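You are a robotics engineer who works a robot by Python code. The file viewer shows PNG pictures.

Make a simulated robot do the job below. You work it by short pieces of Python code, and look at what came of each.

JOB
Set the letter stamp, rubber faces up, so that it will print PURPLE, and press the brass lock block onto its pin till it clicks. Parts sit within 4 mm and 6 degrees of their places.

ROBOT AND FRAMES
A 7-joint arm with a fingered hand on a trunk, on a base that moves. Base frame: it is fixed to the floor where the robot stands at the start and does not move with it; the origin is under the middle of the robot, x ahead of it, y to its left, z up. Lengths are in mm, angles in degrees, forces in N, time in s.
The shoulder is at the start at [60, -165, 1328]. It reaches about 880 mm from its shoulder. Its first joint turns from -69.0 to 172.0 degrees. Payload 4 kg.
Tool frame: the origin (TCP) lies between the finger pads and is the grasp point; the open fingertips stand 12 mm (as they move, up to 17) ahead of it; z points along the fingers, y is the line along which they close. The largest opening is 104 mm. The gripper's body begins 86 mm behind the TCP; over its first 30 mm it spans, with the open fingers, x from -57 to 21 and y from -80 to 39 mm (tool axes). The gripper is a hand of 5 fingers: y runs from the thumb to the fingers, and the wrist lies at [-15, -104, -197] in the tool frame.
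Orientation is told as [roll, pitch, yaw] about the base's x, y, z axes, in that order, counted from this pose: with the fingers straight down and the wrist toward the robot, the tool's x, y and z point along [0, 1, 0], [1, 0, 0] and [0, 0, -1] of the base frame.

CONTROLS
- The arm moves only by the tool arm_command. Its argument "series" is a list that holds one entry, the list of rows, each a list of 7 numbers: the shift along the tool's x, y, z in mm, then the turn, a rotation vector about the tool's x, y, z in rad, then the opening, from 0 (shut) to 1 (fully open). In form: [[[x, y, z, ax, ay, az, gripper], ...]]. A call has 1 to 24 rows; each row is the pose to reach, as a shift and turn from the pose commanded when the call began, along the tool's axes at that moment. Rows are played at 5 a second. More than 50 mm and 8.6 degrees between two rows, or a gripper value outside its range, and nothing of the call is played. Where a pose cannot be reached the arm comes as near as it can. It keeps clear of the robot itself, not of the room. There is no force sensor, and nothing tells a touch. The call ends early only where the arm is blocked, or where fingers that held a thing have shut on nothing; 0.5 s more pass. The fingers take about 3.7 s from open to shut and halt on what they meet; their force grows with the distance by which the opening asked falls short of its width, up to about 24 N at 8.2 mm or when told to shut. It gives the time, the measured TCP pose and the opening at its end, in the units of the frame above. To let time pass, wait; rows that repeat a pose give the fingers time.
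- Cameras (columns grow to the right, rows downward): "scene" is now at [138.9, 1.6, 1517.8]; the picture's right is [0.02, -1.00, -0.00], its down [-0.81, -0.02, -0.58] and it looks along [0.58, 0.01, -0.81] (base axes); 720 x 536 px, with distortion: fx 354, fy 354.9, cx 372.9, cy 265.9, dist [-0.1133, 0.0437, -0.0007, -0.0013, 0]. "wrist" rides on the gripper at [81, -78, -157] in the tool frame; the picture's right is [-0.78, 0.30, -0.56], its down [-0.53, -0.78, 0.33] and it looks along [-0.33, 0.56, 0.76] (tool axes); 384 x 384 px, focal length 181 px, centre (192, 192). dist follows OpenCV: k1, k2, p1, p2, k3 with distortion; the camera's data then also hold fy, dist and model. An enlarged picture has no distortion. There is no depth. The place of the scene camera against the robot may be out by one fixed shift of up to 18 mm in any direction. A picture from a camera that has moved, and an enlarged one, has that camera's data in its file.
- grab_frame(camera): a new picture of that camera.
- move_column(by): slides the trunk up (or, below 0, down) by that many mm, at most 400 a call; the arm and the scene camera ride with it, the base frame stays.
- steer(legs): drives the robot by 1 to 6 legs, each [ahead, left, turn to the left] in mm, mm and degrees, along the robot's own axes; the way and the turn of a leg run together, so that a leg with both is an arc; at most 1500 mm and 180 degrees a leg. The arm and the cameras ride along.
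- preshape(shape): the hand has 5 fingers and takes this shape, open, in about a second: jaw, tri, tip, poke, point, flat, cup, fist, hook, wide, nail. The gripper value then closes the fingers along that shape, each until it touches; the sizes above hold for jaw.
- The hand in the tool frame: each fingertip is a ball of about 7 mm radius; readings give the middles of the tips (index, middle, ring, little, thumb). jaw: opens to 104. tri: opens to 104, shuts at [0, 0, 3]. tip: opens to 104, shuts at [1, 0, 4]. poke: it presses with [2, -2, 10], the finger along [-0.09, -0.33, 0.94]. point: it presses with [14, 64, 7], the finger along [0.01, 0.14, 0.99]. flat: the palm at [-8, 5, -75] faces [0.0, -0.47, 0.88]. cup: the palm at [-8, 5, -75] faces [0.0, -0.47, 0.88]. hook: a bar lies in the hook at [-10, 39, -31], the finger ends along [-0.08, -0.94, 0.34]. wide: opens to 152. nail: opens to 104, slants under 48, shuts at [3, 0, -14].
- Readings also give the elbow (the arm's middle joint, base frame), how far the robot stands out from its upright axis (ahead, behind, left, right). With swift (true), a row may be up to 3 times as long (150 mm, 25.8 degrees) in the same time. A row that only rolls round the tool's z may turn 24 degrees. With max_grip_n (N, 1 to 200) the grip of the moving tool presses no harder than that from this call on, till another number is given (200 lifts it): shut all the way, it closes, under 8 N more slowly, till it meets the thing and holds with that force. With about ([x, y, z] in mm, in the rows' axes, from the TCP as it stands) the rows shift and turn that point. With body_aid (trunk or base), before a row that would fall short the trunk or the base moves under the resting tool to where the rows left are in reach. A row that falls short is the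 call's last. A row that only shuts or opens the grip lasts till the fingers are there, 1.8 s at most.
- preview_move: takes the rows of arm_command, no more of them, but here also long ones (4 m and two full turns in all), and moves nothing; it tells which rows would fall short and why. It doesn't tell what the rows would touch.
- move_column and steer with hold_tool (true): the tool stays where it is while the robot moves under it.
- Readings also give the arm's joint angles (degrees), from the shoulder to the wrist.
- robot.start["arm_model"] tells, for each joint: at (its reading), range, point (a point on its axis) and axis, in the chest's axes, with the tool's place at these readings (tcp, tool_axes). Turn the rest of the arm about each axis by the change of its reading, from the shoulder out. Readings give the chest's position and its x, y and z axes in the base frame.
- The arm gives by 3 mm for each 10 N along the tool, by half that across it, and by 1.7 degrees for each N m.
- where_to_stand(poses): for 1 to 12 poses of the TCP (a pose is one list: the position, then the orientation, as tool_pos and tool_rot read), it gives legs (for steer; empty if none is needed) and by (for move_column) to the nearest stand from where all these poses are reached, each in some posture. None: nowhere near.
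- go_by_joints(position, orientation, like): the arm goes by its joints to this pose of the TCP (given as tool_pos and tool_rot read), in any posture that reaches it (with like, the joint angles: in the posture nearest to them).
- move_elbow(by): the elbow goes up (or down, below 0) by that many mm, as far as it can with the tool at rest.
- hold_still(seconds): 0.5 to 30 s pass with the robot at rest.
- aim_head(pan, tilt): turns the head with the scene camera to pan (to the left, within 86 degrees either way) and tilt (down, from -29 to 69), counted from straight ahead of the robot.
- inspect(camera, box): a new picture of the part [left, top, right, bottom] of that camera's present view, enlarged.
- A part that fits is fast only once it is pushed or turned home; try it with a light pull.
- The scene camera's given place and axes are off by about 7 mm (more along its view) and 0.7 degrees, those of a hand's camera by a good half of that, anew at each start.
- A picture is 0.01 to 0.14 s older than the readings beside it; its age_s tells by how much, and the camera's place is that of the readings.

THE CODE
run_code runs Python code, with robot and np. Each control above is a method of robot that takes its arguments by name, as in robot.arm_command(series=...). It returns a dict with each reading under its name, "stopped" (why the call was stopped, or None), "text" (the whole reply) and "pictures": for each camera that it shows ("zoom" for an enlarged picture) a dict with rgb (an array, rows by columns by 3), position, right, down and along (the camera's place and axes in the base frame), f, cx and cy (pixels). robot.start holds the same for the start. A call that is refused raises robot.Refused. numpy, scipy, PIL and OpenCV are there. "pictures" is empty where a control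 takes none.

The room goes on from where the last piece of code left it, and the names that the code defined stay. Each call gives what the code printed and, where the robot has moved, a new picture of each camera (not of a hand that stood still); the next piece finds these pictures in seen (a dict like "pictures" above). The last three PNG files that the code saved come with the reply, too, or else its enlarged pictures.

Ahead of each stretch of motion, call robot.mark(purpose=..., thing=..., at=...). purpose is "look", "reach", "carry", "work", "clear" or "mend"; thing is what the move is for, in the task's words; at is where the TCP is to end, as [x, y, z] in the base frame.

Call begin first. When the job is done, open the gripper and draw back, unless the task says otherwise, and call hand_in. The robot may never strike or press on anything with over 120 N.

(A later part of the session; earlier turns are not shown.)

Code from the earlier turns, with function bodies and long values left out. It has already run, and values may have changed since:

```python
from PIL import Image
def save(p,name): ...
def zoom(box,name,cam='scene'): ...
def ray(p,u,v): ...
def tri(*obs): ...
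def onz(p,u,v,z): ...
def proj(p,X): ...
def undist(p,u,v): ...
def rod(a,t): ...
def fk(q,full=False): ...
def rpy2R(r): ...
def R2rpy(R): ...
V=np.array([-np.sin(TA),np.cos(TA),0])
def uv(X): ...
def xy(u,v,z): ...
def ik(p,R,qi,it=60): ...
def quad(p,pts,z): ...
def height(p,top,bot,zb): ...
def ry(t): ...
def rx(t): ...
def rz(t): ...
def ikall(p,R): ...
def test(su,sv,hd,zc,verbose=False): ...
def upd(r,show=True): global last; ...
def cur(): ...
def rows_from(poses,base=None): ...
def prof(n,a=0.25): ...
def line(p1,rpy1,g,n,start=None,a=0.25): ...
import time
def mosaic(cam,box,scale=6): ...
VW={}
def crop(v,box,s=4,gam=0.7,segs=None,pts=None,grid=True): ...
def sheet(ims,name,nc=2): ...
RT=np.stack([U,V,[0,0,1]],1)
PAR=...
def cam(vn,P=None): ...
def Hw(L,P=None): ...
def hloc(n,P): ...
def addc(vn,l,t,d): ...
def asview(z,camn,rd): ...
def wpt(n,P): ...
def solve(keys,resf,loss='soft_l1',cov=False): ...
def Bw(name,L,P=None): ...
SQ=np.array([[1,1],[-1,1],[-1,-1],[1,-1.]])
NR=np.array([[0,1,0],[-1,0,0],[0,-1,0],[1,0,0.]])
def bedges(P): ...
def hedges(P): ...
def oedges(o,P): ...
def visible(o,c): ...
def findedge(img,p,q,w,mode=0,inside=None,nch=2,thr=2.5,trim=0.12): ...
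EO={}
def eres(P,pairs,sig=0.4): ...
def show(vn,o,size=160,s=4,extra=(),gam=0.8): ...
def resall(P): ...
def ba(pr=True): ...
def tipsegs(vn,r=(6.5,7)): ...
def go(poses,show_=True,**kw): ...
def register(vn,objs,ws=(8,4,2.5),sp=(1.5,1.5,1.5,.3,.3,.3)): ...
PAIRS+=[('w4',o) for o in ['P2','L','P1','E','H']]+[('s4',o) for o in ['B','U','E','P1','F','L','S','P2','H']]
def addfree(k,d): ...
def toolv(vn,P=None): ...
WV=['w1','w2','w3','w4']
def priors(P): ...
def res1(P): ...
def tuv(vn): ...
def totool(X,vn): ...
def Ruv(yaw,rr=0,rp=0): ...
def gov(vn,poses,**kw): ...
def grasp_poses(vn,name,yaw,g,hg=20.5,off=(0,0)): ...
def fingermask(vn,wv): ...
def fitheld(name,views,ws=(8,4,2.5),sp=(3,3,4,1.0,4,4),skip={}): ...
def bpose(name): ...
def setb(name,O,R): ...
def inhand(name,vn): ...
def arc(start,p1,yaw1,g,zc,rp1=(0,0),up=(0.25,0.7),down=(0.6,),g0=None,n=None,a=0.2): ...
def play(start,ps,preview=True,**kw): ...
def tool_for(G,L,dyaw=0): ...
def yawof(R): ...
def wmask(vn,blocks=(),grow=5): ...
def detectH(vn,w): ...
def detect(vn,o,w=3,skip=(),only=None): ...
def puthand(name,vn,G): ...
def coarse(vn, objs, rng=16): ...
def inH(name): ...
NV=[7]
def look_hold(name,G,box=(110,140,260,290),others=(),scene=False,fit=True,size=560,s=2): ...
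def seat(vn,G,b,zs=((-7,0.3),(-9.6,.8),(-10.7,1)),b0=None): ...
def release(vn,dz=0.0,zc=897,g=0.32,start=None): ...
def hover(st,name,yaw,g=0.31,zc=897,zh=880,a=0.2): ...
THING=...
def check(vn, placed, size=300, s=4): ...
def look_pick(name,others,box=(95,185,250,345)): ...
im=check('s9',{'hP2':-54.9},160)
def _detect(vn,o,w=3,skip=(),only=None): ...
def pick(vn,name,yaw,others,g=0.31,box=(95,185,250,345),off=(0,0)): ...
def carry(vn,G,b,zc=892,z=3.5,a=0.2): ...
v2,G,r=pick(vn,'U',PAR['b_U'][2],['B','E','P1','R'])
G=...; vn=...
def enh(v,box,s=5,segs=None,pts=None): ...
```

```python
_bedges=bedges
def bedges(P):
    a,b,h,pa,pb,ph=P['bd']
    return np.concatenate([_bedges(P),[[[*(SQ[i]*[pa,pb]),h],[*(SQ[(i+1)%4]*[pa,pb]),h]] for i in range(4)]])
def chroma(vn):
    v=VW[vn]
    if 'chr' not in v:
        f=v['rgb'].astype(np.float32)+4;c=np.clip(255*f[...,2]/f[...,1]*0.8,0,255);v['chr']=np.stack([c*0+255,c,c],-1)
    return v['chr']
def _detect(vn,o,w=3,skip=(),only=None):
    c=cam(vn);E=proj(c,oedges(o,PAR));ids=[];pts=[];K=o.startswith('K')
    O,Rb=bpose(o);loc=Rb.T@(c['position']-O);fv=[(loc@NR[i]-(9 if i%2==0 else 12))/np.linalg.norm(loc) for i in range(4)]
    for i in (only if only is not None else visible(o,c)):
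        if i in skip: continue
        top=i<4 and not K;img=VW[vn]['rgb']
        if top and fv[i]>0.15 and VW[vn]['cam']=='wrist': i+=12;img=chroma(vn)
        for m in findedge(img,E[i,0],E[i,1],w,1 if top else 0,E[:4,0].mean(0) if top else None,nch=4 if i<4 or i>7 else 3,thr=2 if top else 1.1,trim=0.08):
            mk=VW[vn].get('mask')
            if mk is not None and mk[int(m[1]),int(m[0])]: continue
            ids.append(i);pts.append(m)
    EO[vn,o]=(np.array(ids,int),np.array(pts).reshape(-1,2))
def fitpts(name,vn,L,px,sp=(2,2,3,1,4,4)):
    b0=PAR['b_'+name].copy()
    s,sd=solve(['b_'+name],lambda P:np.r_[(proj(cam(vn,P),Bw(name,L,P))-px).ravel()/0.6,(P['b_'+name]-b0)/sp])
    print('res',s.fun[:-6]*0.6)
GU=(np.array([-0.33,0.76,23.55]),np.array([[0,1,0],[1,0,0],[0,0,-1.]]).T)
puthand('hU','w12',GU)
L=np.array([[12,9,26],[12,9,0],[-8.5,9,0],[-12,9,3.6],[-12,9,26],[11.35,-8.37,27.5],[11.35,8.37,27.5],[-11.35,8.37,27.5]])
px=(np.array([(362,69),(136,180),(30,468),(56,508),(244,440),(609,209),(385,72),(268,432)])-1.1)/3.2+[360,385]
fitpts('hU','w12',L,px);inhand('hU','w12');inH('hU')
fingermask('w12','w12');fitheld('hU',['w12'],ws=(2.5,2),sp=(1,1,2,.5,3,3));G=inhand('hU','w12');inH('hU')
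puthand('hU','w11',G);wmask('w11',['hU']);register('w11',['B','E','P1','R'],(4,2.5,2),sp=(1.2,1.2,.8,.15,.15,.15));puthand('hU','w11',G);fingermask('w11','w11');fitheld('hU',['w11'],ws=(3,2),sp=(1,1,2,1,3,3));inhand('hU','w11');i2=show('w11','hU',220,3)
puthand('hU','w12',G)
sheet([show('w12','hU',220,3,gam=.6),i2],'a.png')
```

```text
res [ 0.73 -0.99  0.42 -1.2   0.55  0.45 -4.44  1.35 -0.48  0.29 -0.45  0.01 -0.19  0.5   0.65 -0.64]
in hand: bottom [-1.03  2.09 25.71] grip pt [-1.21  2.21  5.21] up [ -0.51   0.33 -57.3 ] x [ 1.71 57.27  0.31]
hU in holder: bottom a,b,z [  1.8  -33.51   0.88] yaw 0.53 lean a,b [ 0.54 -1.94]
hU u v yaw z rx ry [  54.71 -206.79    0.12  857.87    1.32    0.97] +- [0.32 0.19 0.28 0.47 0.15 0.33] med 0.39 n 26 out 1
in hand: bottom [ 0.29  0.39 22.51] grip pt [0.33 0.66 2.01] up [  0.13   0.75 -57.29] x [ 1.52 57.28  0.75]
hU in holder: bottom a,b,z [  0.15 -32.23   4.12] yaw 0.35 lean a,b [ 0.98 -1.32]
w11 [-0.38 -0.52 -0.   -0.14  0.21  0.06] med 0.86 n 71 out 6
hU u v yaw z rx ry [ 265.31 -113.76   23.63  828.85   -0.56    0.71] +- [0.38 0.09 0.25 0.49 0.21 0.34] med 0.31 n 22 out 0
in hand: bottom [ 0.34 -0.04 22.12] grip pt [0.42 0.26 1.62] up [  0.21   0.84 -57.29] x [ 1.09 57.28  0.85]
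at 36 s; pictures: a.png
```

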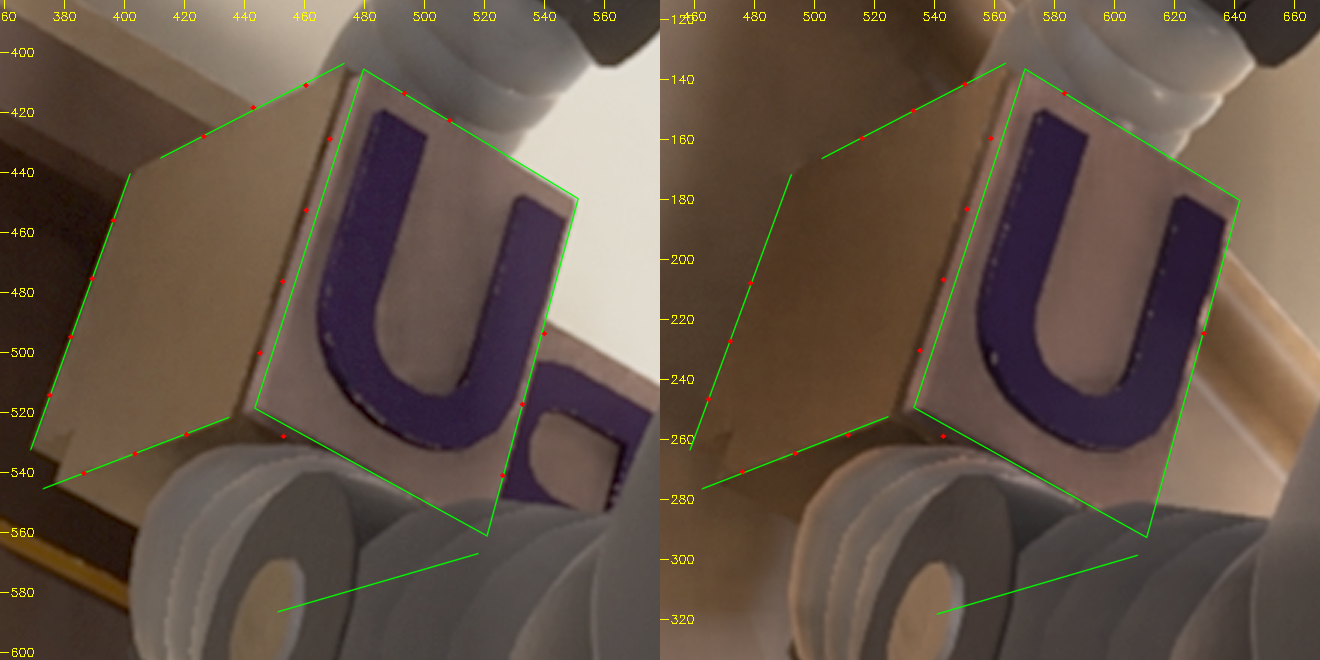

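```python
def bedges(P):
    a,b,h,pa,pb,ph=P['bd'];E=_bedges(P);E[4:8,0,2]=5.5
    return np.concatenate([E,[[[*(SQ[i]*[pa,pb]),h],[*(SQ[(i+1)%4]*[pa,pb]),h]] for i in range(4)]])
def insert(vn,G,b):
    ps=[(*tool_for(G,[0,b+d,z]),0.0) for d,z in ((2.8,3.2),(2.2,1.5),(2,-0.7),(1.8,-3.5),(1.3,-7),(.5,-9.8),(0,-10.8))]
    return play(toolv(vn),ps)
def look_hold(name,G,box=None,others=(),size=420,s=2.4,ws=(4,2.5,2)):
    vn='w%d'%NV[0];NV[0]+=1
    g=robot.grab_frame(camera='wrist')['pictures']['wrist'];p=proj(g,np.vstack([oedges('H',PAR).reshape(-1,3)]))
    box=[int(x) for x in np.r_[np.minimum(p.min(0)-14,[160,195]),np.maximum(p.max(0)+14,[215,245])]]
    VW[vn]=mosaic('wrist',box);PAR['v_'+vn]=np.zeros(6)
    puthand(name,vn,G);wmask(vn,[name,*others]);coarse(vn,['H']);puthand(name,vn,G);wmask(vn,[name,*others])
    register(vn,['H'],(4,2.5,2),sp=(1.2,1.2,.8,.15,.15,.15))
    puthand(name,vn,G);fingermask(vn,vn);O,Rb=bpose(name)
    fitheld(name,[vn],ws=ws,sp=(1,1,1,.3,2,2),skip={vn:(8,9,10,11)} if O[2]<PAR['H'][3]-5 else {});G2=inhand(name,vn);inH(name);print(vn,'tool',tuv(vn))
    sheet([show(vn,name,260,2.6,['H'],gam=.6),show(vn,'H',845,.8,[name])],'a.png')
    return vn,G2
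G=(G[0]+0.4*np.array([-.45,.43,1]),G[1])
vn,G=look_hold('hU',G,others=['hP2'])
```

```text
w13 [-0.69 -0.31 -0.7  -0.05  0.06 -0.03] med 0.28 n 72 out 0
hU u v yaw z rx ry [  54.87 -207.71    0.05  857.49    1.33    0.98] +- [0.19 0.11 0.21 0.25 0.13 0.3 ] med 0.14 n 24 out 0
in hand: bottom [ 0.15  0.56 22.88] grip pt [0.17 0.84 2.39] up [  0.06   0.77 -57.29] x [ 1.47 57.28  0.77]
hU in holder: bottom a,b,z [  0.31 -33.15   3.75] yaw 0.28 lean a,b [ 0.99 -1.32]
w13 tool [  54.39 -208.39  880.37    1.37    0.25   -1.41]
at 36 s; pictures: a.png
```

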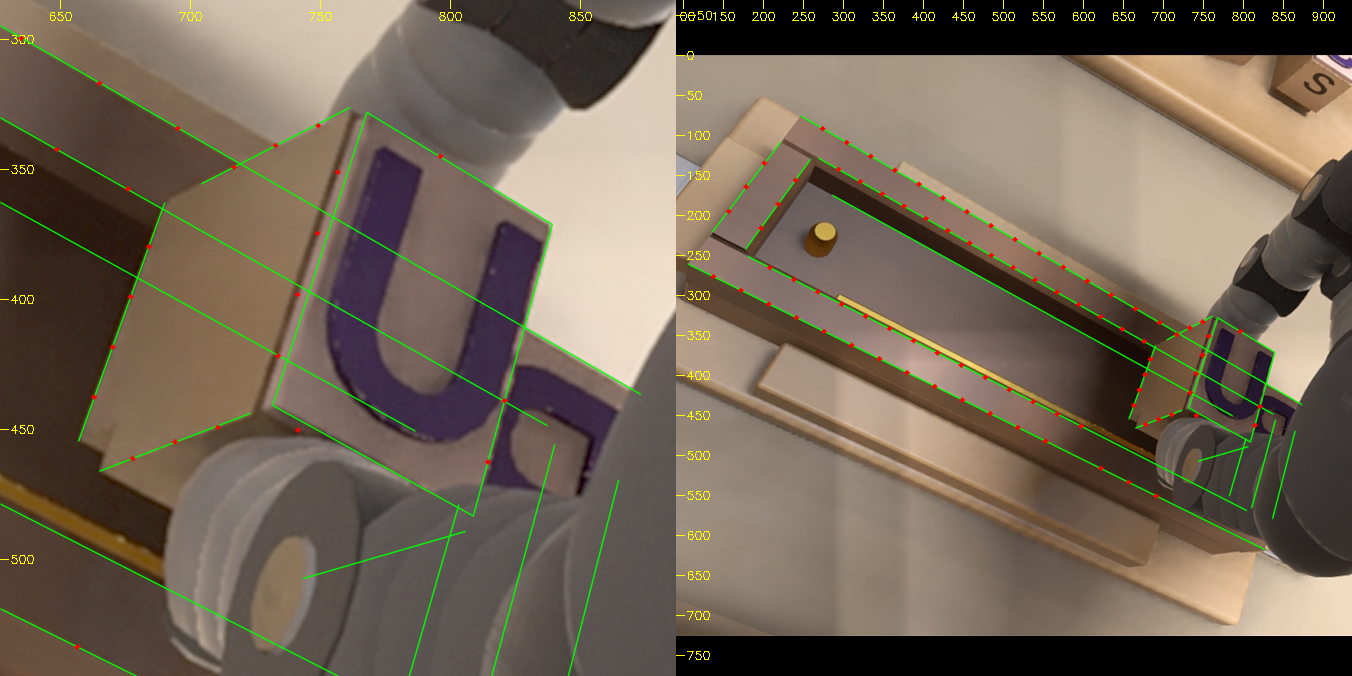

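```python
insert(vn,G,-36.75)
vn,G=look_hold('hU',G,others=['hP2'])
```

```text
stopped None t 37.8 pos [569.6, 140.4, 865.4] uv [  55.97 -211.47  865.4 ] rot [0.2, -0.6, -27.9] w 18.9
  q [-23.9, 13.8, -26.1, 122.6, -35.8, -87.0, 77.6] elbow uv [-127. -532. 1055.] chest [233.2, 173.1, 1364.4] tips [[-0.1, 17.1, 4.3], [-9.3, -3.5, -58.8], [-24.3, -4.3, -66.0], [-36.7, -5.1, -71.2], [0.7, -17.3, 2.3]]
   ["joints allow a turn about the tool's z of: [60.0, -340.0]"]
w14 [-0.95 -0.04 -0.24 -0.04  0.   -0.07] med 0.28 n 71 out 0
hU u v yaw z rx ry [  54.32 -210.97   -1.49  843.76   -0.94   -0.29] +- [0.34 0.29 0.21 0.3  0.41 0.46] med 0.4 n 23 out 0
in hand: bottom [ 0.01  0.72 22.76] grip pt [0.39 0.82 2.26] up [  1.04   0.28 -57.29] x [ 0.49 57.3   0.29]
hU in holder: bottom a,b,z [ -0.22 -36.42  -9.98] yaw -1.28 lean a,b [-0.29  0.94]
w14 tool [  53.37 -210.99  866.51    0.11   -0.6    -1.97]
at 38 s; pictures: scene, wrist, a.png
```

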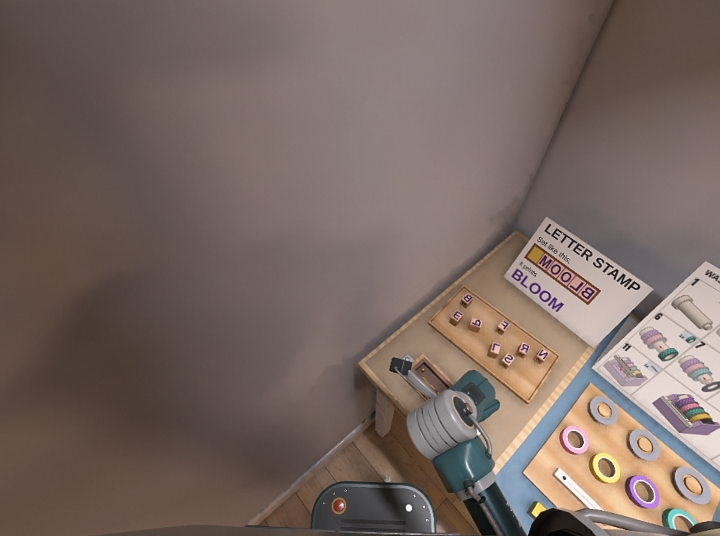

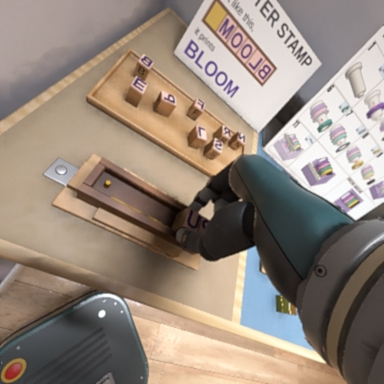

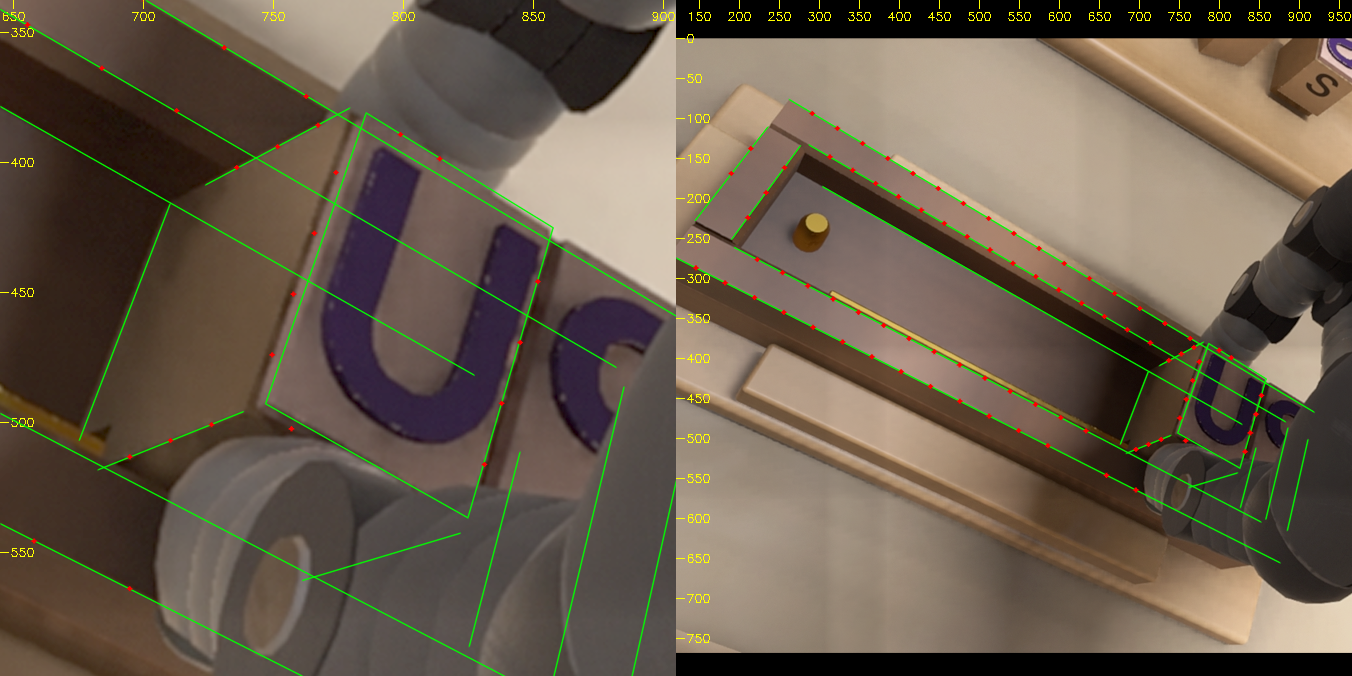

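```python
def release(vn,dz=0.0,db=0.0,zc=897,g=0.32,start=None):
    t,R=start if start is not None else toolv(vn);t1=t-[0,0,dz]+V*db
    ps=([(t1,R,0.0)] if dz or db else [])+[(t1,R,g)]+[(np.r_[t1[:2],t1[2]+(zc-t1[2])*k],R,g) for k in (.15,.55,1)]
    robot.mark(purpose='clear',thing=THING,at=[float(x) for x in ps[-1][0]])
    return ps[-1][:2] if play((t,R),ps) else None
def scene_check(placed,size=320,s=2):
    vs='s%d'%NV[0];NV[0]+=1;VW[vs]=mosaic('scene',[385,348,505,438]);return check(vs,placed,size,s)
st=release(vn,0.6,-0.3)
if st:
    THING='letter R'
    if hover(st,'R',PAR['b_R'][2]):
        im=scene_check({'hP2':-54.8,'hU':-36.7},200,3.2)
        vn=look_pick('R',['S','L','F'],box=(85,170,230,300))
        sheet([im,show(vn,'R',640,1,['S','L','F'])],'a.png')
```

```text
stopped None t 40.0 pos [569.4, 140.4, 896.6] uv [  55.79 -211.56  896.6 ] rot [0.2, -0.6, -27.9] w 32.9
  q [-23.4, 14.0, -26.3, 127.7, -35.5, -91.6, 74.7] elbow uv [-127. -529. 1052.] chest [233.4, 173.0, 1364.8] tips [[0.1, 23.2, 3.7], [-9.2, -4.2, -47.5], [-24.6, -7.0, -56.3], [-36.9, -9.5, -61.9], [0.1, -24.7, 2.6]]
   ["joints allow a turn about the tool's z of: [50.0, -340.0]"]
7
stopped None t 42.4 pos [734.8, 35.6, 880.5] uv [ 250.39 -233.24  880.5 ] rot [-0.3, -0.2, -9.8] w 32.3
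  q [-13.4, 36.1, -8.2, 112.4, 1.9, -67.9, 55.9] elbow uv [  13. -563. 1091.] chest [234.3, 171.7, 1364.5] tips [[0.1, 23.2, 3.7], [-9.2, -4.2, -47.5], [-24.6, -7.0, -56.3], [-36.9, -9.5, -61.9], [0.1, -22.9, 2.9]]
   ["joints allow a turn about the tool's z of: [210.0, -60.0]"]
s15 [-0.29  0.35 -0.03  0.09  0.03 -0.09] med 0.19 n 81 out 6
hP2 in holder: bottom a,b,z [ -0.19 -54.99 -10.79] yaw -0.63 lean a,b [ 0. -0.]
hU in holder: bottom a,b,z [  0.19 -36.28 -10.79] yaw -1.56 lean a,b [ 0. -0.]
w16 [-1.39  0.16 -0.81 -0.15  0.1   0.01] med 0.57 n 101 out 12
w16 tool [ 248.68 -234.75  879.97   -0.35   -0.08   16.22] grip point in tool [ 0.22  0.22 32.46]
at 42 s; pictures: scene, wrist, a.png
```

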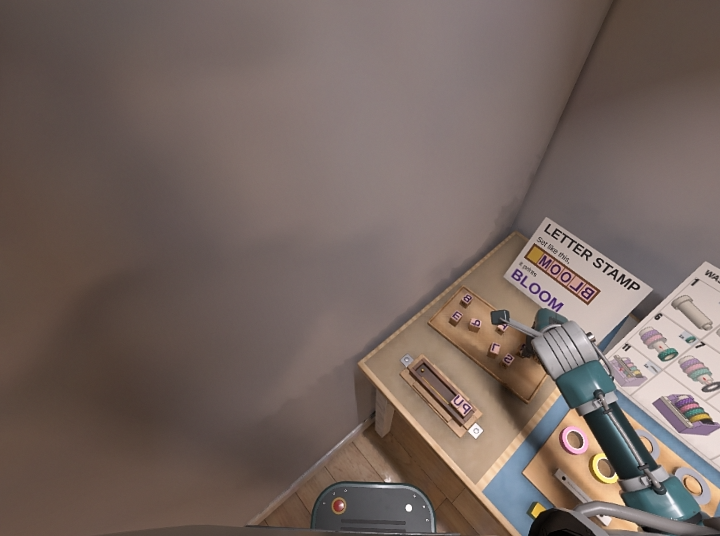

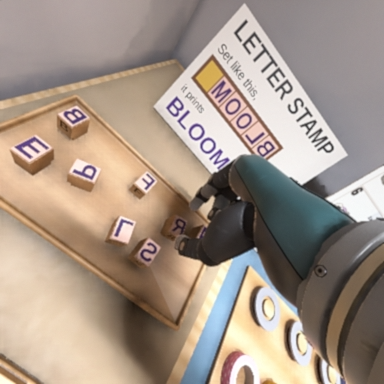

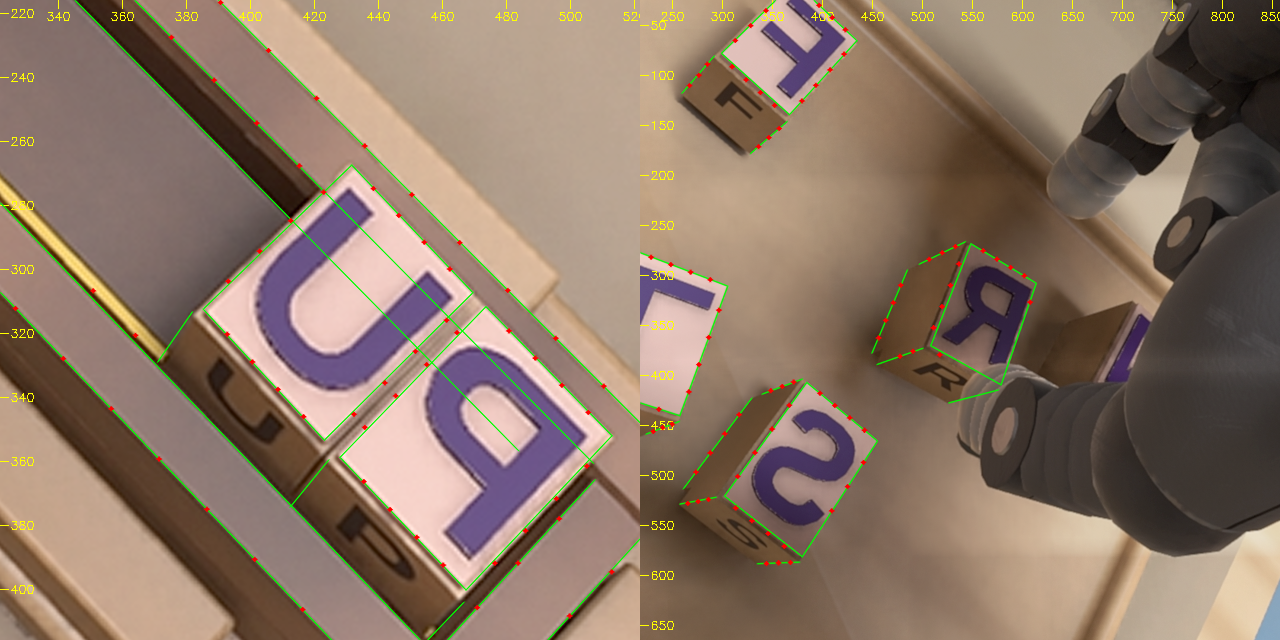

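```python
def carry(vn,G,b,zc=900,z=3.5,a=0.2,gap=4.5):
    p1,R1=tool_for(G,[0,b+gap,z]);y1,rp=yawof(R1);st=toolv(vn)
    ps=arc(st,p1,y1,0.0,zc,rp,up=(0.2,0.65),down=(),a=a);ps[-1]=(np.r_[p1[:2],zc-5],R1,0.0);ps+=[(p1+[0,0,5],R1,0.0),(p1,R1,0.0)]
    robot.mark(purpose='carry',thing=THING,at=[float(x) for x in tool_for(G,[0,b,-10.8])[0]])
    print(len(ps),uv(p1),y1,rp)
    if len(ps)>24:
        if not play(st,ps[:2]): return None
        st=ps[1][:2];ps=ps[2:]
    return play(st,ps)
v2,G,r=pick(vn,'R',PAR['b_R'][2],['S','L','F'],box=(85,150,230,300),off=(0,0.5))
if r and 18<r['grip_width']<23 and np.linalg.norm(G[0]-[0,0,23])<2.5:
    if carry(v2,G,-19):
        vn,G=look_hold('hR',G,others=['hP2','hU'])
```

```text
stopped None t 45.1 pos [735.1, 35.1, 850.2] uv [ 250.88 -233.56  850.2 ] rot [0.2, 0.1, -9.3] w 21.4
  q [-13.4, 34.5, -9.3, 107.5, 0.6, -63.0, 55.9] elbow uv [   3. -558. 1087.] chest [234.3, 171.7, 1364.5] tips [[0.8, 16.4, 3.4], [-8.5, -3.9, -51.6], [-25.4, -6.9, -60.1], [-36.2, -8.3, -65.6], [-0.5, -16.8, 2.5]]
   ["joints allow a turn about the tool's z of: [200.0, -60.0]"]
w17 [-0.68  1.08  0.22 -0.07  0.    0.01] med 0.51 n 85 out 7
[ 248.93 -234.65   16.35]
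hR u v yaw z rx ry [ 248.41 -234.03   17.38  829.1    -0.41    0.65] +- [0.34 0.11 0.21 0.43 0.2  0.47] med 0.38 n 28 out 1
in hand: bottom [ 0.62 -0.29 21.57] grip pt [ 0.74 -0.09  1.08] up [  0.34   0.57 -57.3 ] x [ 0.63 57.29  0.57]
w17 tool [ 248.95 -234.57  850.67    0.14    0.17   16.75]
11 [  54.69 -189.8   878.82] -0.8317629383178691 [ 0.34 -0.57]
stopped None t 48.2 pos [580.0, 159.9, 878.0] uv [  56.76 -189.38  878.  ] rot [0.8, -0.9, -26.8] w 21.4
  q [-20.4, 13.2, -28.1, 122.7, -35.4, -89.4, 76.4] elbow uv [-119. -515. 1044.] chest [234.3, 173.6, 1364.0] tips [[0.8, 16.4, 3.4], [-8.0, -3.5, -58.4], [-25.4, -4.6, -65.9], [-36.9, -5.1, -70.7], [-0.5, -16.8, 2.5]]
   ["joints allow a turn about the tool's z of: [50.0, -340.0]"]
w18 [-0.03  0.05 -0.1   0.01 -0.04 -0.15] med 0.2 n 59 out 0
hR u v yaw z rx ry [  55.03 -188.13   -1.34  856.72    0.71   -0.21] +- [0.22 0.12 0.23 0.27 0.14 0.37] med 0.32 n 24 out 0
in hand: bottom [ 0.95 -0.4  21.67] grip pt [ 0.98 -0.19  1.17] up [  0.08   0.6  -57.3 ] x [-0.49 57.29  0.6 ]
hR in holder: bottom a,b,z [  0.4  -13.58   2.98] yaw -1.14 lean a,b [-0.2  -0.71]
w18 tool [  55.11 -189.38  878.38    0.79   -0.79   -0.87]
at 48 s; pictures: scene, wrist, b.png, a.png
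```

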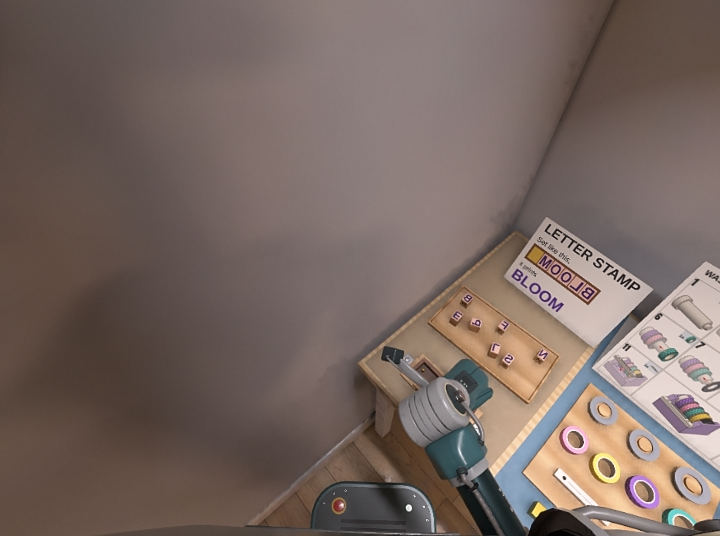

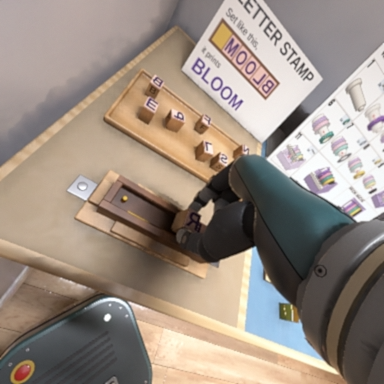

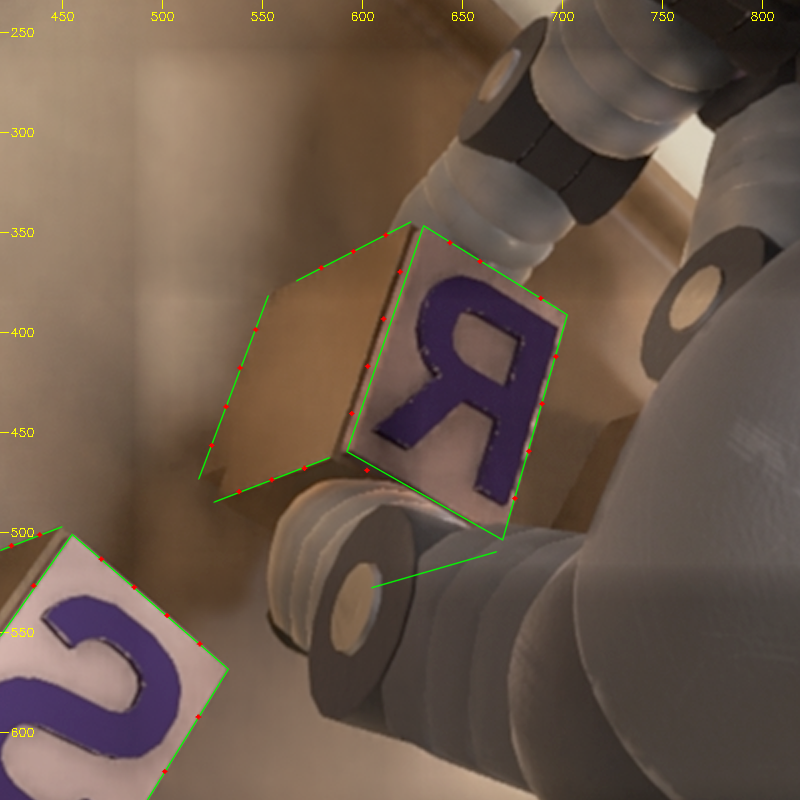

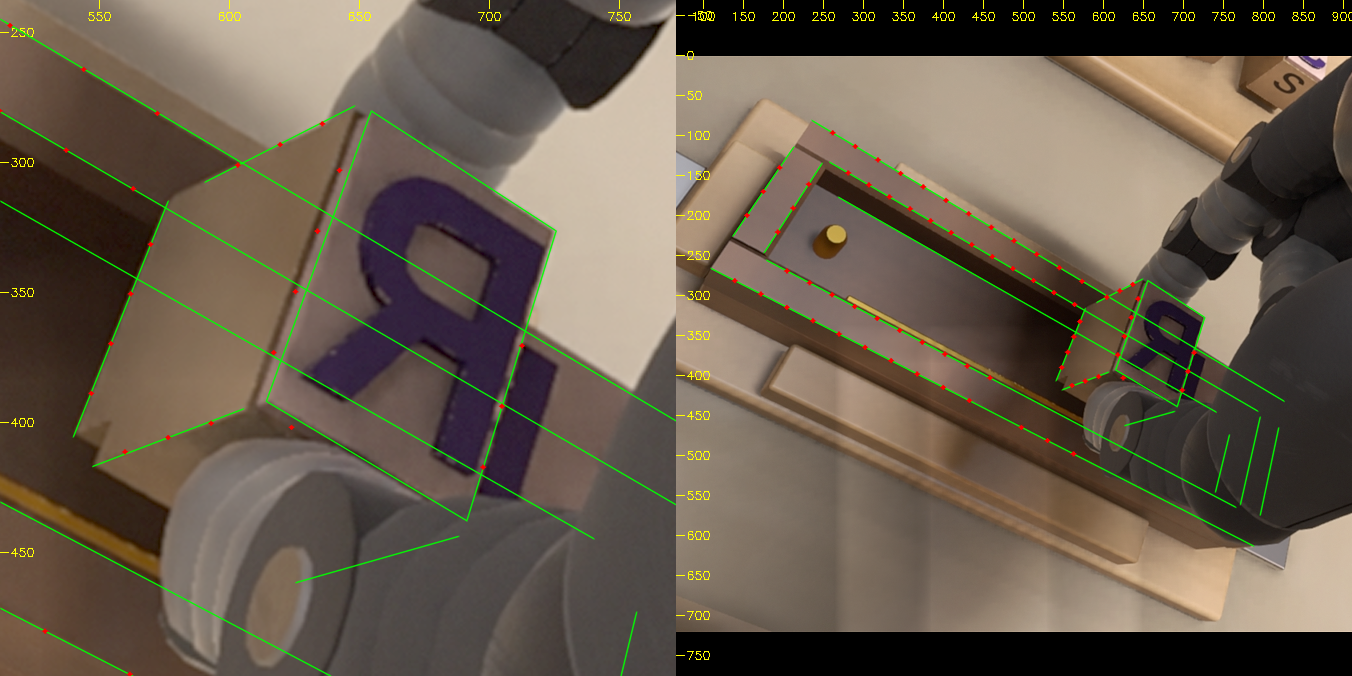

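```python
PAR_bak={k:v.copy() for k,v in PAR.items()}
new={'w10':['U','B','E','P1','R'],'w11':['B','E','P1','R'],'w16':['R','S','L','F'],'w17':['S','L','F'],'w5':['L','P1','E'],'w6':['H'],'w13':['H'],'w18':['H']}
for v,os_ in new.items():
    PAIRS+=[(v,o) for o in os_];WV.append(v)
for v,o in PAIRS:
    if o!='H' and v[0]=='w': detect(v,o,2.5)
t0=time.time();ba();print(time.time()-t0)
for v in WV: print(v,toolv(v)[0]-VW[v]['tool'][0],[round(float(np.median(np.abs(e))),2) for e in eres(PAR,[p for p in PAIRS if p[0]==v])])
for v,n,vs in (('w5','P2',['w5','s5']),('w5','P2',['w5']),('w11','U',['w11']),('w17','R',['w17'])):
    if 's5' in vs: register('s5',['L','P1','E','F'],(2,))
    setb('t',*bpose(n));fingermask(v,v);print(PAR['b_'+n]);fitheld('t',vs,ws=(6,3,2),sp=(3,3,3,5,3,3));inhand('t',v)
```

```text
scene [-6.9  12.7  -7.67  0.14  0.03 -0.47] +- [0.63 0.61 0.76 0.05 0.05 0.06]
wrist [ 0.09  1.97 -6.34 -0.11 -0.01  0.35] +- [0.36 0.34 0.51 0.03 0.03 0.04]
H [  55.01 -174.28   -0.16  853.46] +- [0.28 0.25 0.05 0.5 ]
hd [20.36 72.18 12.37 64.21  1.14  1.9  10.81] +- [0.02 0.06 0.03 0.06 0.03 0.17 0.06]
pin [ 0.01 54.92 -2.03] +- [0.1  0.15 0.23]
bd [11.96  9.01 26.2  11.35  8.39  1.5 ] +- [0.01 0.01 0.04 0.01 0.01 0.01]
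tray [826.68] +- [0.51]
x_rf [  43.46 -281.76  824.23] +- [0.35 0.3  0.84]
x_rb [  65.82 -281.78  824.17] +- [0.38 0.3  0.88]
x_lf [ 43.63 -67.05 823.56] +- [0.5  0.41 0.9 ]
x_lb [ 66.71 -66.77 823.18] +- [0.55 0.43 0.96]
v_s1 [ 0.08 -2.88 -0.02 -0.01  0.02  0.  ] +- [0.41 0.73 0.35 0.05 0.04 0.04]
v_s2 [-0.33  0.35  0.02 -0.01 -0.01  0.01] +- [0.4  0.49 0.3  0.04 0.04 0.04]
v_s3 [-0.43  0.55  0.14  0.05 -0.    0.03] +- [0.43 0.56 0.32 0.05 0.04 0.04]
v_w1 [ 0.44  0.51  0.42 -0.06 -0.06 -0.03] +- [0.35 0.37 0.29 0.04 0.05 0.03]
v_w3 [ 0.4   0.04  0.25  0.1  -0.26  0.07] +- [0.38 0.37 0.27 0.04 0.06 0.03]
b_B [252.27 -71.03   4.5 ] +- [0.36 0.33 0.12]
b_U [ 266.48 -113.91   23.02] +- [0.36 0.32 0.17]
b_F [ 260.15 -170.45    4.43] +- [0.34 0.31 0.12]
b_R [ 249.97 -234.22   16.37] +- [0.33 0.3  0.13]
b_N [ 267.99 -269.97    4.44] +- [0.35 0.31 0.16]
b_E [200.25 -84.53 186.54] +- [0.33 0.3  0.11]
b_P1 [ 219.   -124.12  -64.41] +- [0.33 0.3  0.1 ]
b_L [ 203.69 -190.96  203.81] +- [0.31 0.28 0.09]
b_S [ 204.33 -225.02    4.67] +- [0.31 0.28 0.1 ]
b_P2 [ 212.3  -271.24  -84.06] +- [0.32 0.29 0.15]
v_s0 [ 0.71 -0.69 -0.06 -0.09  0.04 -0.09] +- [0.54 0.69 0.36 0.05 0.04 0.04]
v_w2 [ 0.13 -0.31  0.94  0.04 -0.07  0.02] +- [0.44 0.41 0.51 0.07 0.09 0.04]
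v_w4 [-0.99 -1.32  0.42  0.06 -0.17  0.07] +- [0.35 0.36 0.22 0.03 0.04 0.03]
v_s4 [-0.48  0.34 -0.07  0.06 -0.01  0.04] +- [0.44 0.5  0.31 0.05 0.04 0.04]
x_d1 [  57.72 -286.25  976.65] +- [0.76 0.52 1.07]
x_t1 [  64.91 -355.75  982.54] +- [1.5  0.41 2.38]
x_d4 [ 198.3  -242.82  891.66] +- [0.62 0.44 0.82]
x_t4 [ 205.9  -308.15  898.35] +- [0.57 0.33 0.91]
mount [ 0.12  0.06 -0.11  0.    0.06 -0.05] +- [0.3  0.28 0.29 0.05 0.05 0.05]
v_w5 [ 0.55 -1.66  0.21  0.09 -0.03  0.04] +- [0.4  0.4  0.34 0.06 0.07 0.04]
v_w6 [ 1.48  1.47 -0.09  0.1   0.02  0.09] +- [0.56 0.52 0.38 0.08 0.08 0.04]
v_w10 [ 0.48 -0.44 -0.13  0.06 -0.05  0.  ] +- [0.4  0.39 0.26 0.05 0.06 0.03]
v_w11 [ 0.59 -0.05  0.02 -0.15  0.11  0.11] +- [0.4  0.38 0.26 0.05 0.07 0.03]
v_w13 [-0.12 -0.19 -0.75 -0.05  0.04 -0.  ] +- [0.37 0.39 0.33 0.09 0.09 0.04]
v_w16 [-0.58  0.38 -0.54 -0.16  0.02  0.06] +- [0.39 0.38 0.25 0.06 0.06 0.04]
v_w17 [ 0.25  1.39  0.4  -0.1  -0.06  0.02] +- [0.38 0.39 0.24 0.07 0.06 0.04]
v_w18 [ 0.52  0.22 -0.16  0.01 -0.07 -0.12] +- [0.38 0.38 0.33 0.09 0.1  0.05]
rms 1.098691342266703 med 0.380214463699462 5
6.442957401275635
w1 [0.36 0.34 0.37] [0.97, 0.22]
w2 [ 0.19  0.37 -0.57] [0.2]
w3 [-0.7  -0.8  -0.13] [0.46, 0.16, 0.74, 0.34, 0.18]
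w4 [-0.49 -0.58 -0.58] [0.68, 0.51, 0.67, 1.14, 0.26]
w10 [-1.11 -0.81 -0.51] [1.09, 0.2, 0.5, 1.08, 0.51]
w11 [-0.92 -0.5   0.99] [0.5, 0.52, 0.82, 0.27]
w16 [-1.14 -0.47 -0.4 ] [0.46, 0.79, 0.51, 0.51]
w17 [-1.11  0.08  0.51] [0.59, 0.33, 0.44]
w5 [ 0.43 -0.05  0.22] [0.57, 0.59, 1.14]
w6 [ 0.08 -0.35  0.56] [0.24]
w13 [-0.47 -0.77  0.56] [0.25]
w18 [-0.87  0.85  0.06] [0.2]
s5 [ 0.61  0.93  0.66  0.03  0.08 -0.  ] med 0.39 n 106 out 1
[ 212.3  -271.24  -84.06]
t u v yaw z rx ry [ 212.23 -270.41  -84.1   827.08   -0.34    0.06] +- [0.06 0.11 0.17 0.1  0.24 0.15] med 0.3 n 46 out 1
in hand: bottom [-0.38  0.18 23.34] grip pt [-0.46  0.34  2.84] up [ -0.22   0.44 -57.3 ] x [  0.05 -57.3   -0.45]
[ 212.3  -271.24  -84.06]
t u v yaw z rx ry [ 211.13 -273.17  -84.84  830.76   -1.11   -1.92] +- [0.14 0.19 0.25 0.35 0.41 0.14] med 0.42 n 27 out 1
in hand: bottom [ 0.99 -2.44 19.65] grip pt [ 1.59 -1.93 -0.84] up [  1.67   1.42 -57.26] x [  0.79 -57.28  -1.4 ]
[ 266.48 -113.91   23.02]
t u v yaw z rx ry [ 266.42 -113.08   23.72  828.47   -0.47    0.36] +- [0.48 0.11 0.25 0.62 0.24 0.4 ] med 0.32 n 22 out 0
in hand: bottom [ 0.07 -0.03 22.42] grip pt [0.18 0.19 1.92] up [  0.3   0.6 -57.3] x [ 1.16 57.29  0.61]
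[ 249.97 -234.22   16.37]
t u v yaw z rx ry [ 249.22 -233.63   17.32  829.06   -0.5     0.6 ] +- [0.34 0.1  0.21 0.4  0.2  0.42] med 0.33 n 28 out 0
in hand: bottom [ 0.44 -0.47 21.65] grip pt [ 0.61 -0.24  1.15] up [  0.48   0.63 -57.29] x [ 0.58 57.29  0.64]
at 48 s; pictures: none, as the robot has not moved
```

```python
def pick(vn,name,yaw,others,g=0.31,box=(95,185,250,345),off=(0,0)):
    ps=grasp_poses(vn,name,yaw,g,off=off);ps+=[(ps[-1][0],ps[-1][1],0.0)]
    robot.mark(purpose='reach',thing=THING,at=[float(x) for x in ps[-1][0]])
    r=play(toolv(vn),ps,max_grip_n=10)
    v2='w%d'%NV[0];NV[0]+=1
    VW[v2]=mosaic('wrist',list(box));PAR['v_'+v2]=np.zeros(6);wmask(v2,[name],grow=8)
    coarse(v2,others,20);register(v2,others,(4,2.5,2),sp=(1.2,1.2,.6,.15,.15,.15))
    setb('h'+name,*bpose(name));PAR['b_h'+name][3]+=0.6;fingermask(v2,v2);print(PAR['b_'+name])
    fitheld('h'+name,[v2],sp=(1.5,1.5,3,.02,3,3));G=inhand('h'+name,v2);print(v2,'tool',tuv(v2))
    Image.fromarray(show(v2,'h'+name,400,2,others)).save('b.png')
    return v2,G,r
def refit(name,vn,G,ws=(4,2.5,2)):
    puthand(name,vn,G);fingermask(vn,vn);O,Rb=bpose(name)
    fitheld(name,[vn],ws=ws,sp=(1,1,1,.02,2,2),skip={vn:(8,9,10,11)} if O[2]<PAR['H'][3]-5 else {});G2=inhand(name,vn);inH(name);print(vn,'tool',tuv(vn))
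    sheet([show(vn,name,260,2.6,['H'],gam=.6),show(vn,'H',845,.8,[name])],'a.png');return G2
def look_hold(name,G,others=()):
    vn='w%d'%NV[0];NV[0]+=1
    g=robot.grab_frame(camera='wrist')['pictures']['wrist'];p=proj(g,np.vstack([oedges('H',PAR).reshape(-1,3)]))
    box=[int(x) for x in np.r_[np.minimum(p.min(0)-14,[160,195]),np.maximum(p.max(0)+14,[215,245])]]
    VW[vn]=mosaic('wrist',box);PAR['v_'+vn]=np.zeros(6)
    puthand(name,vn,G);wmask(vn,[name,*others]);coarse(vn,['H']);puthand(name,vn,G);wmask(vn,[name,*others])
    register(vn,['H'],(4,2.5,2),sp=(1.2,1.2,.6,.15,.15,.15))
    return vn,refit(name,vn,G)
setb('hR',*bpose('R'));PAR['b_hR'][3]+=0.6;fitheld('hR',['w17'],sp=(1.5,1.5,3,.02,3,3));G=inhand('hR','w17')
G=refit('hR','w18',G);L=inH('hR')
if abs(L[0])<2 and -16<L[1]<-12:
    insert('w18',G,-19.1)
    vn,G=look_hold('hR',G,others=['hP2','hU'])
```

```text
hR u v yaw z rx ry [ 250.47 -234.01   17.78  827.28   -0.17    0.39] +- [0.13 0.06 0.18 0.02 0.18 0.29] med 0.46 n 28 out 3
in hand: bottom [-0.28  0.62 23.43] grip pt [-0.2   0.74  2.93] up [  0.23   0.33 -57.3 ] x [ 1.04 57.29  0.34]
hR u v yaw z rx ry [  56.38 -188.55   -0.99  854.65    0.92   -0.64] +- [0.15 0.05 0.22 0.02 0.14 0.33] med 0.41 n 24 out 1
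in hand: bottom [ 0.11  0.43 23.43] grip pt [0.08 0.5  2.93] up [ -0.07   0.21 -57.3 ] x [-0.14 57.3   0.21]
hR in holder: bottom a,b,z [  1.41 -14.27   1.18] yaw -0.84 lean a,b [-0.64 -0.92]
w18 tool [  55.61 -189.    878.06    0.86   -0.84   -0.86]
hR in holder: bottom a,b,z [  1.41 -14.27   1.18] yaw -0.84 lean a,b [-0.64 -0.92]
stopped None t 49.9 pos [577.9, 158.8, 865.7] uv [  55.36 -191.29  865.7 ] rot [-0.1, -0.1, -26.3] w 21.4
  q [-20.8, 13.5, -27.6, 121.1, -34.6, -88.0, 76.5] elbow uv [-118. -519. 1045.] chest [234.3, 173.6, 1364.0] tips [[0.8, 16.4, 3.4], [-8.0, -3.5, -58.4], [-25.4, -4.6, -65.9], [-36.9, -5.1, -70.7], [-0.5, -16.8, 2.5]]
   ["joints allow a turn about the tool's z of: [60.0, -340.0]"]
w19 [-0.9   0.12 -0.   -0.05  0.02 -0.04] med 0.16 n 61 out 0
hR u v yaw z rx ry [  56.45 -193.45    0.35  842.66   -1.61   -1.66] +- [0.26 0.23 0.21 0.02 0.47 0.47] med 0.4 n 22 out 1
in hand: bottom [-0.87  1.59 23.43] grip pt [-0.25  1.02  2.95] up [  1.73  -1.6  -57.25] x [ 0.73 57.27 -1.58]
hR in holder: bottom a,b,z [  1.49 -19.17 -10.81] yaw 0.55 lean a,b [-1.67  1.6 ]
w19 tool [  54.83 -192.63  866.08    0.13   -0.08   -0.33]
at 50 s; pictures: scene, wrist, a.png
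```

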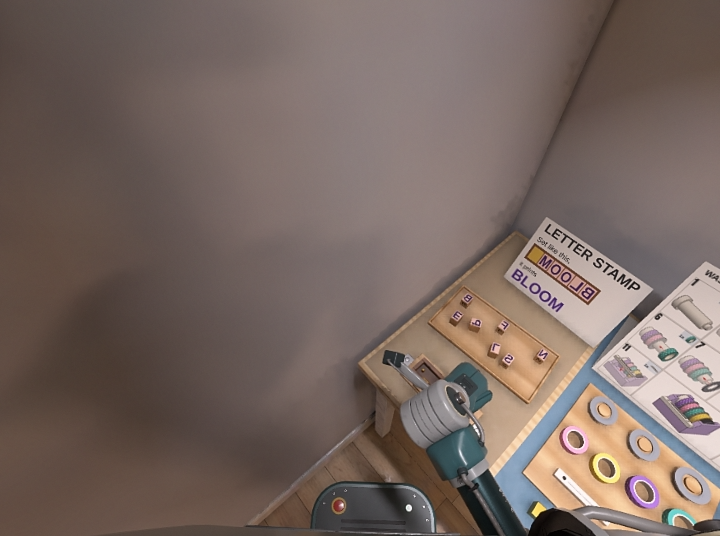

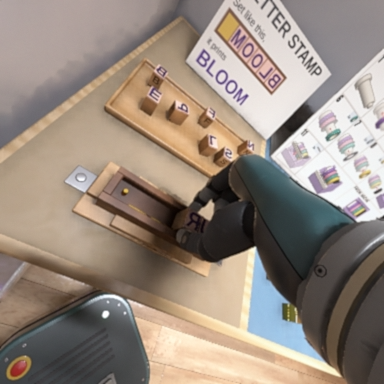

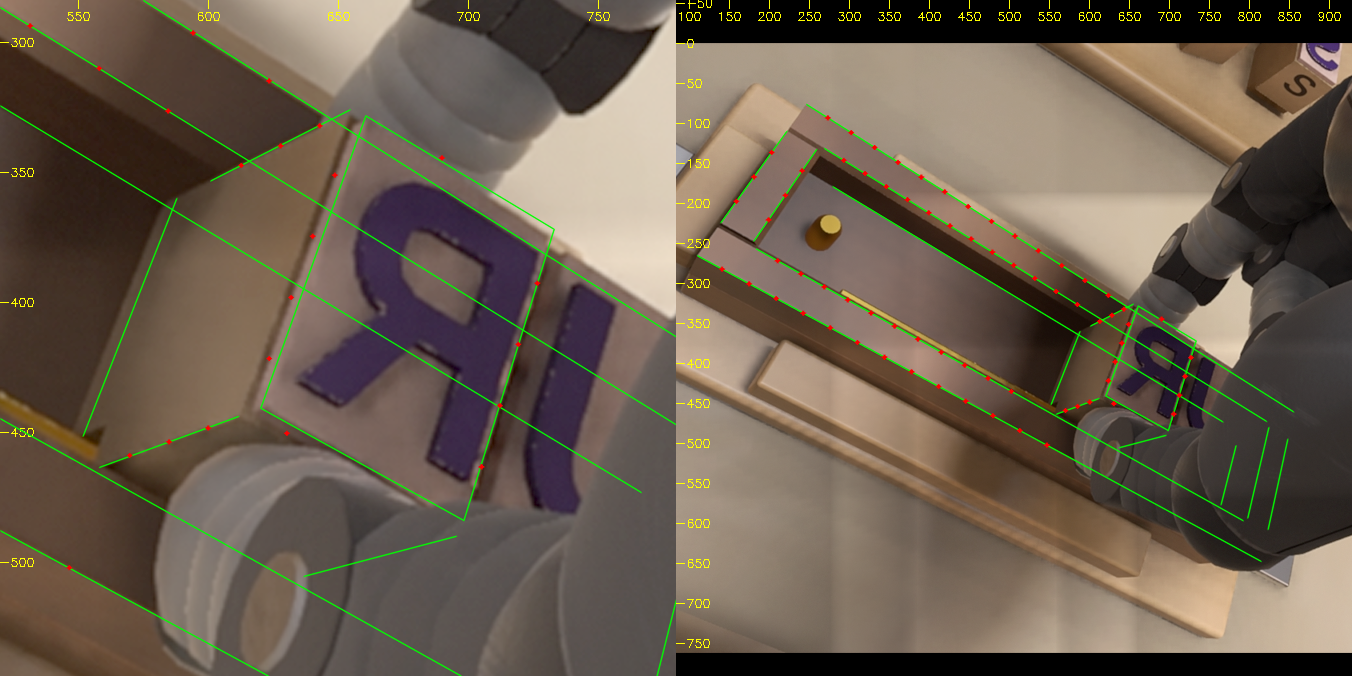

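```python
def refit(name,vn,G,ws=(4,2.5,2)):
    puthand(name,vn,G);fingermask(vn,vn);O,Rb=bpose(name)
    fitheld(name,[vn],ws=ws,sp=(1,1,1,.02,1.5,1.5),skip={vn:(8,9,10,11)} if tuv(vn)[5]>90 or tuv(vn)[5]<-90 else {});G2=inhand(name,vn);inH(name);print(vn,'tool',tuv(vn))
    sheet([show(vn,name,260,2.6,['H'],gam=.6),show(vn,'H',845,.8,[name])],'a.png');return G2
G=refit('hR',vn,G)
st=release(vn,0.3,0)
if st:
    THING='second letter P'
    if hover(st,'P1',PAR['b_P1'][2]+180):
        im=scene_check({'hP2':-55,'hU':-36.9,'hR':-19},260,2.5)
        vn=look_pick('P1',['E','B'],box=(140,150,260,270))
        sheet([im,show(vn,'P1',640,1,['E','B'])],'a.png')
```

```text
hR u v yaw z rx ry [  56.67 -193.63    0.46  842.66   -1.97   -2.  ] +- [0.25 0.22 0.21 0.02 0.45 0.46] med 0.37 n 22 out 0
in hand: bottom [-1.04  1.81 23.43] grip pt [-0.29  1.12  2.95] up [  2.08  -1.94 -57.23] x [ 0.86 57.26 -1.91]
hR in holder: bottom a,b,z [  1.7  -19.35 -10.81] yaw 0.68 lean a,b [-2.01  1.96]
w19 tool [  54.83 -192.63  866.08    0.13   -0.08   -0.33]
stopped None t 52.2 pos [577.5, 158.8, 898.0] uv [  55.   -191.47  898.  ] rot [0.0, -0.1, -26.3] w 34.4
  q [-20.1, 13.5, -27.9, 126.5, -34.4, -93.1, 73.3] elbow uv [-118. -516. 1047.] chest [233.2, 173.4, 1364.1] tips [[2.0, 24.4, 3.8], [-8.9, -4.7, -47.5], [-24.9, -7.4, -55.7], [-37.0, -8.3, -61.2], [0.0, -24.0, 2.9]]
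   ["joints allow a turn about the tool's z of: [50.0, -340.0]"]
18
stopped None t 56.3 pos [755.1, 146.7, 879.9] uv [ 219.93 -124.49  879.9 ] rot [0.3, 0.4, 89.8] w 33.2
  q [25.7, 51.9, -46.5, 86.4, 87.9, -52.3, -59.1] elbow uv [ 163. -495. 1171.] chest [236.2, 173.7, 1364.8] tips [[0.4, 23.2, 4.4], [-8.9, -4.7, -47.5], [-24.9, -7.4, -55.7], [-36.3, -7.7, -62.0], [0.0, -24.0, 2.9]]
   ["joints allow a turn about the tool's z of: [280.0, -140.0]"]
s20 [-0.42  0.32  0.09  0.12  0.04 -0.07] med 0.17 n 78 out 6
hP2 in holder: bottom a,b,z [ -0.29 -55.13 -10.81] yaw -0.65 lean a,b [ 0. -0.]
hU in holder: bottom a,b,z [  0.08 -36.59 -10.81] yaw -0.14 lean a,b [ 0. -0.]
hR in holder: bottom a,b,z [  0.19 -18.92 -10.81] yaw -0.26 lean a,b [ 0. -0.]
w21 [-1.06 -1.73  0.94  0.17 -0.17 -0.07] med 0.73 n 49 out 6
w21 tool [ 220.8  -124.55  880.14    0.24    0.33  115.67] grip point in tool [ 1.3   1.35 32.95]
at 56 s; pictures: scene, wrist, a.png
```

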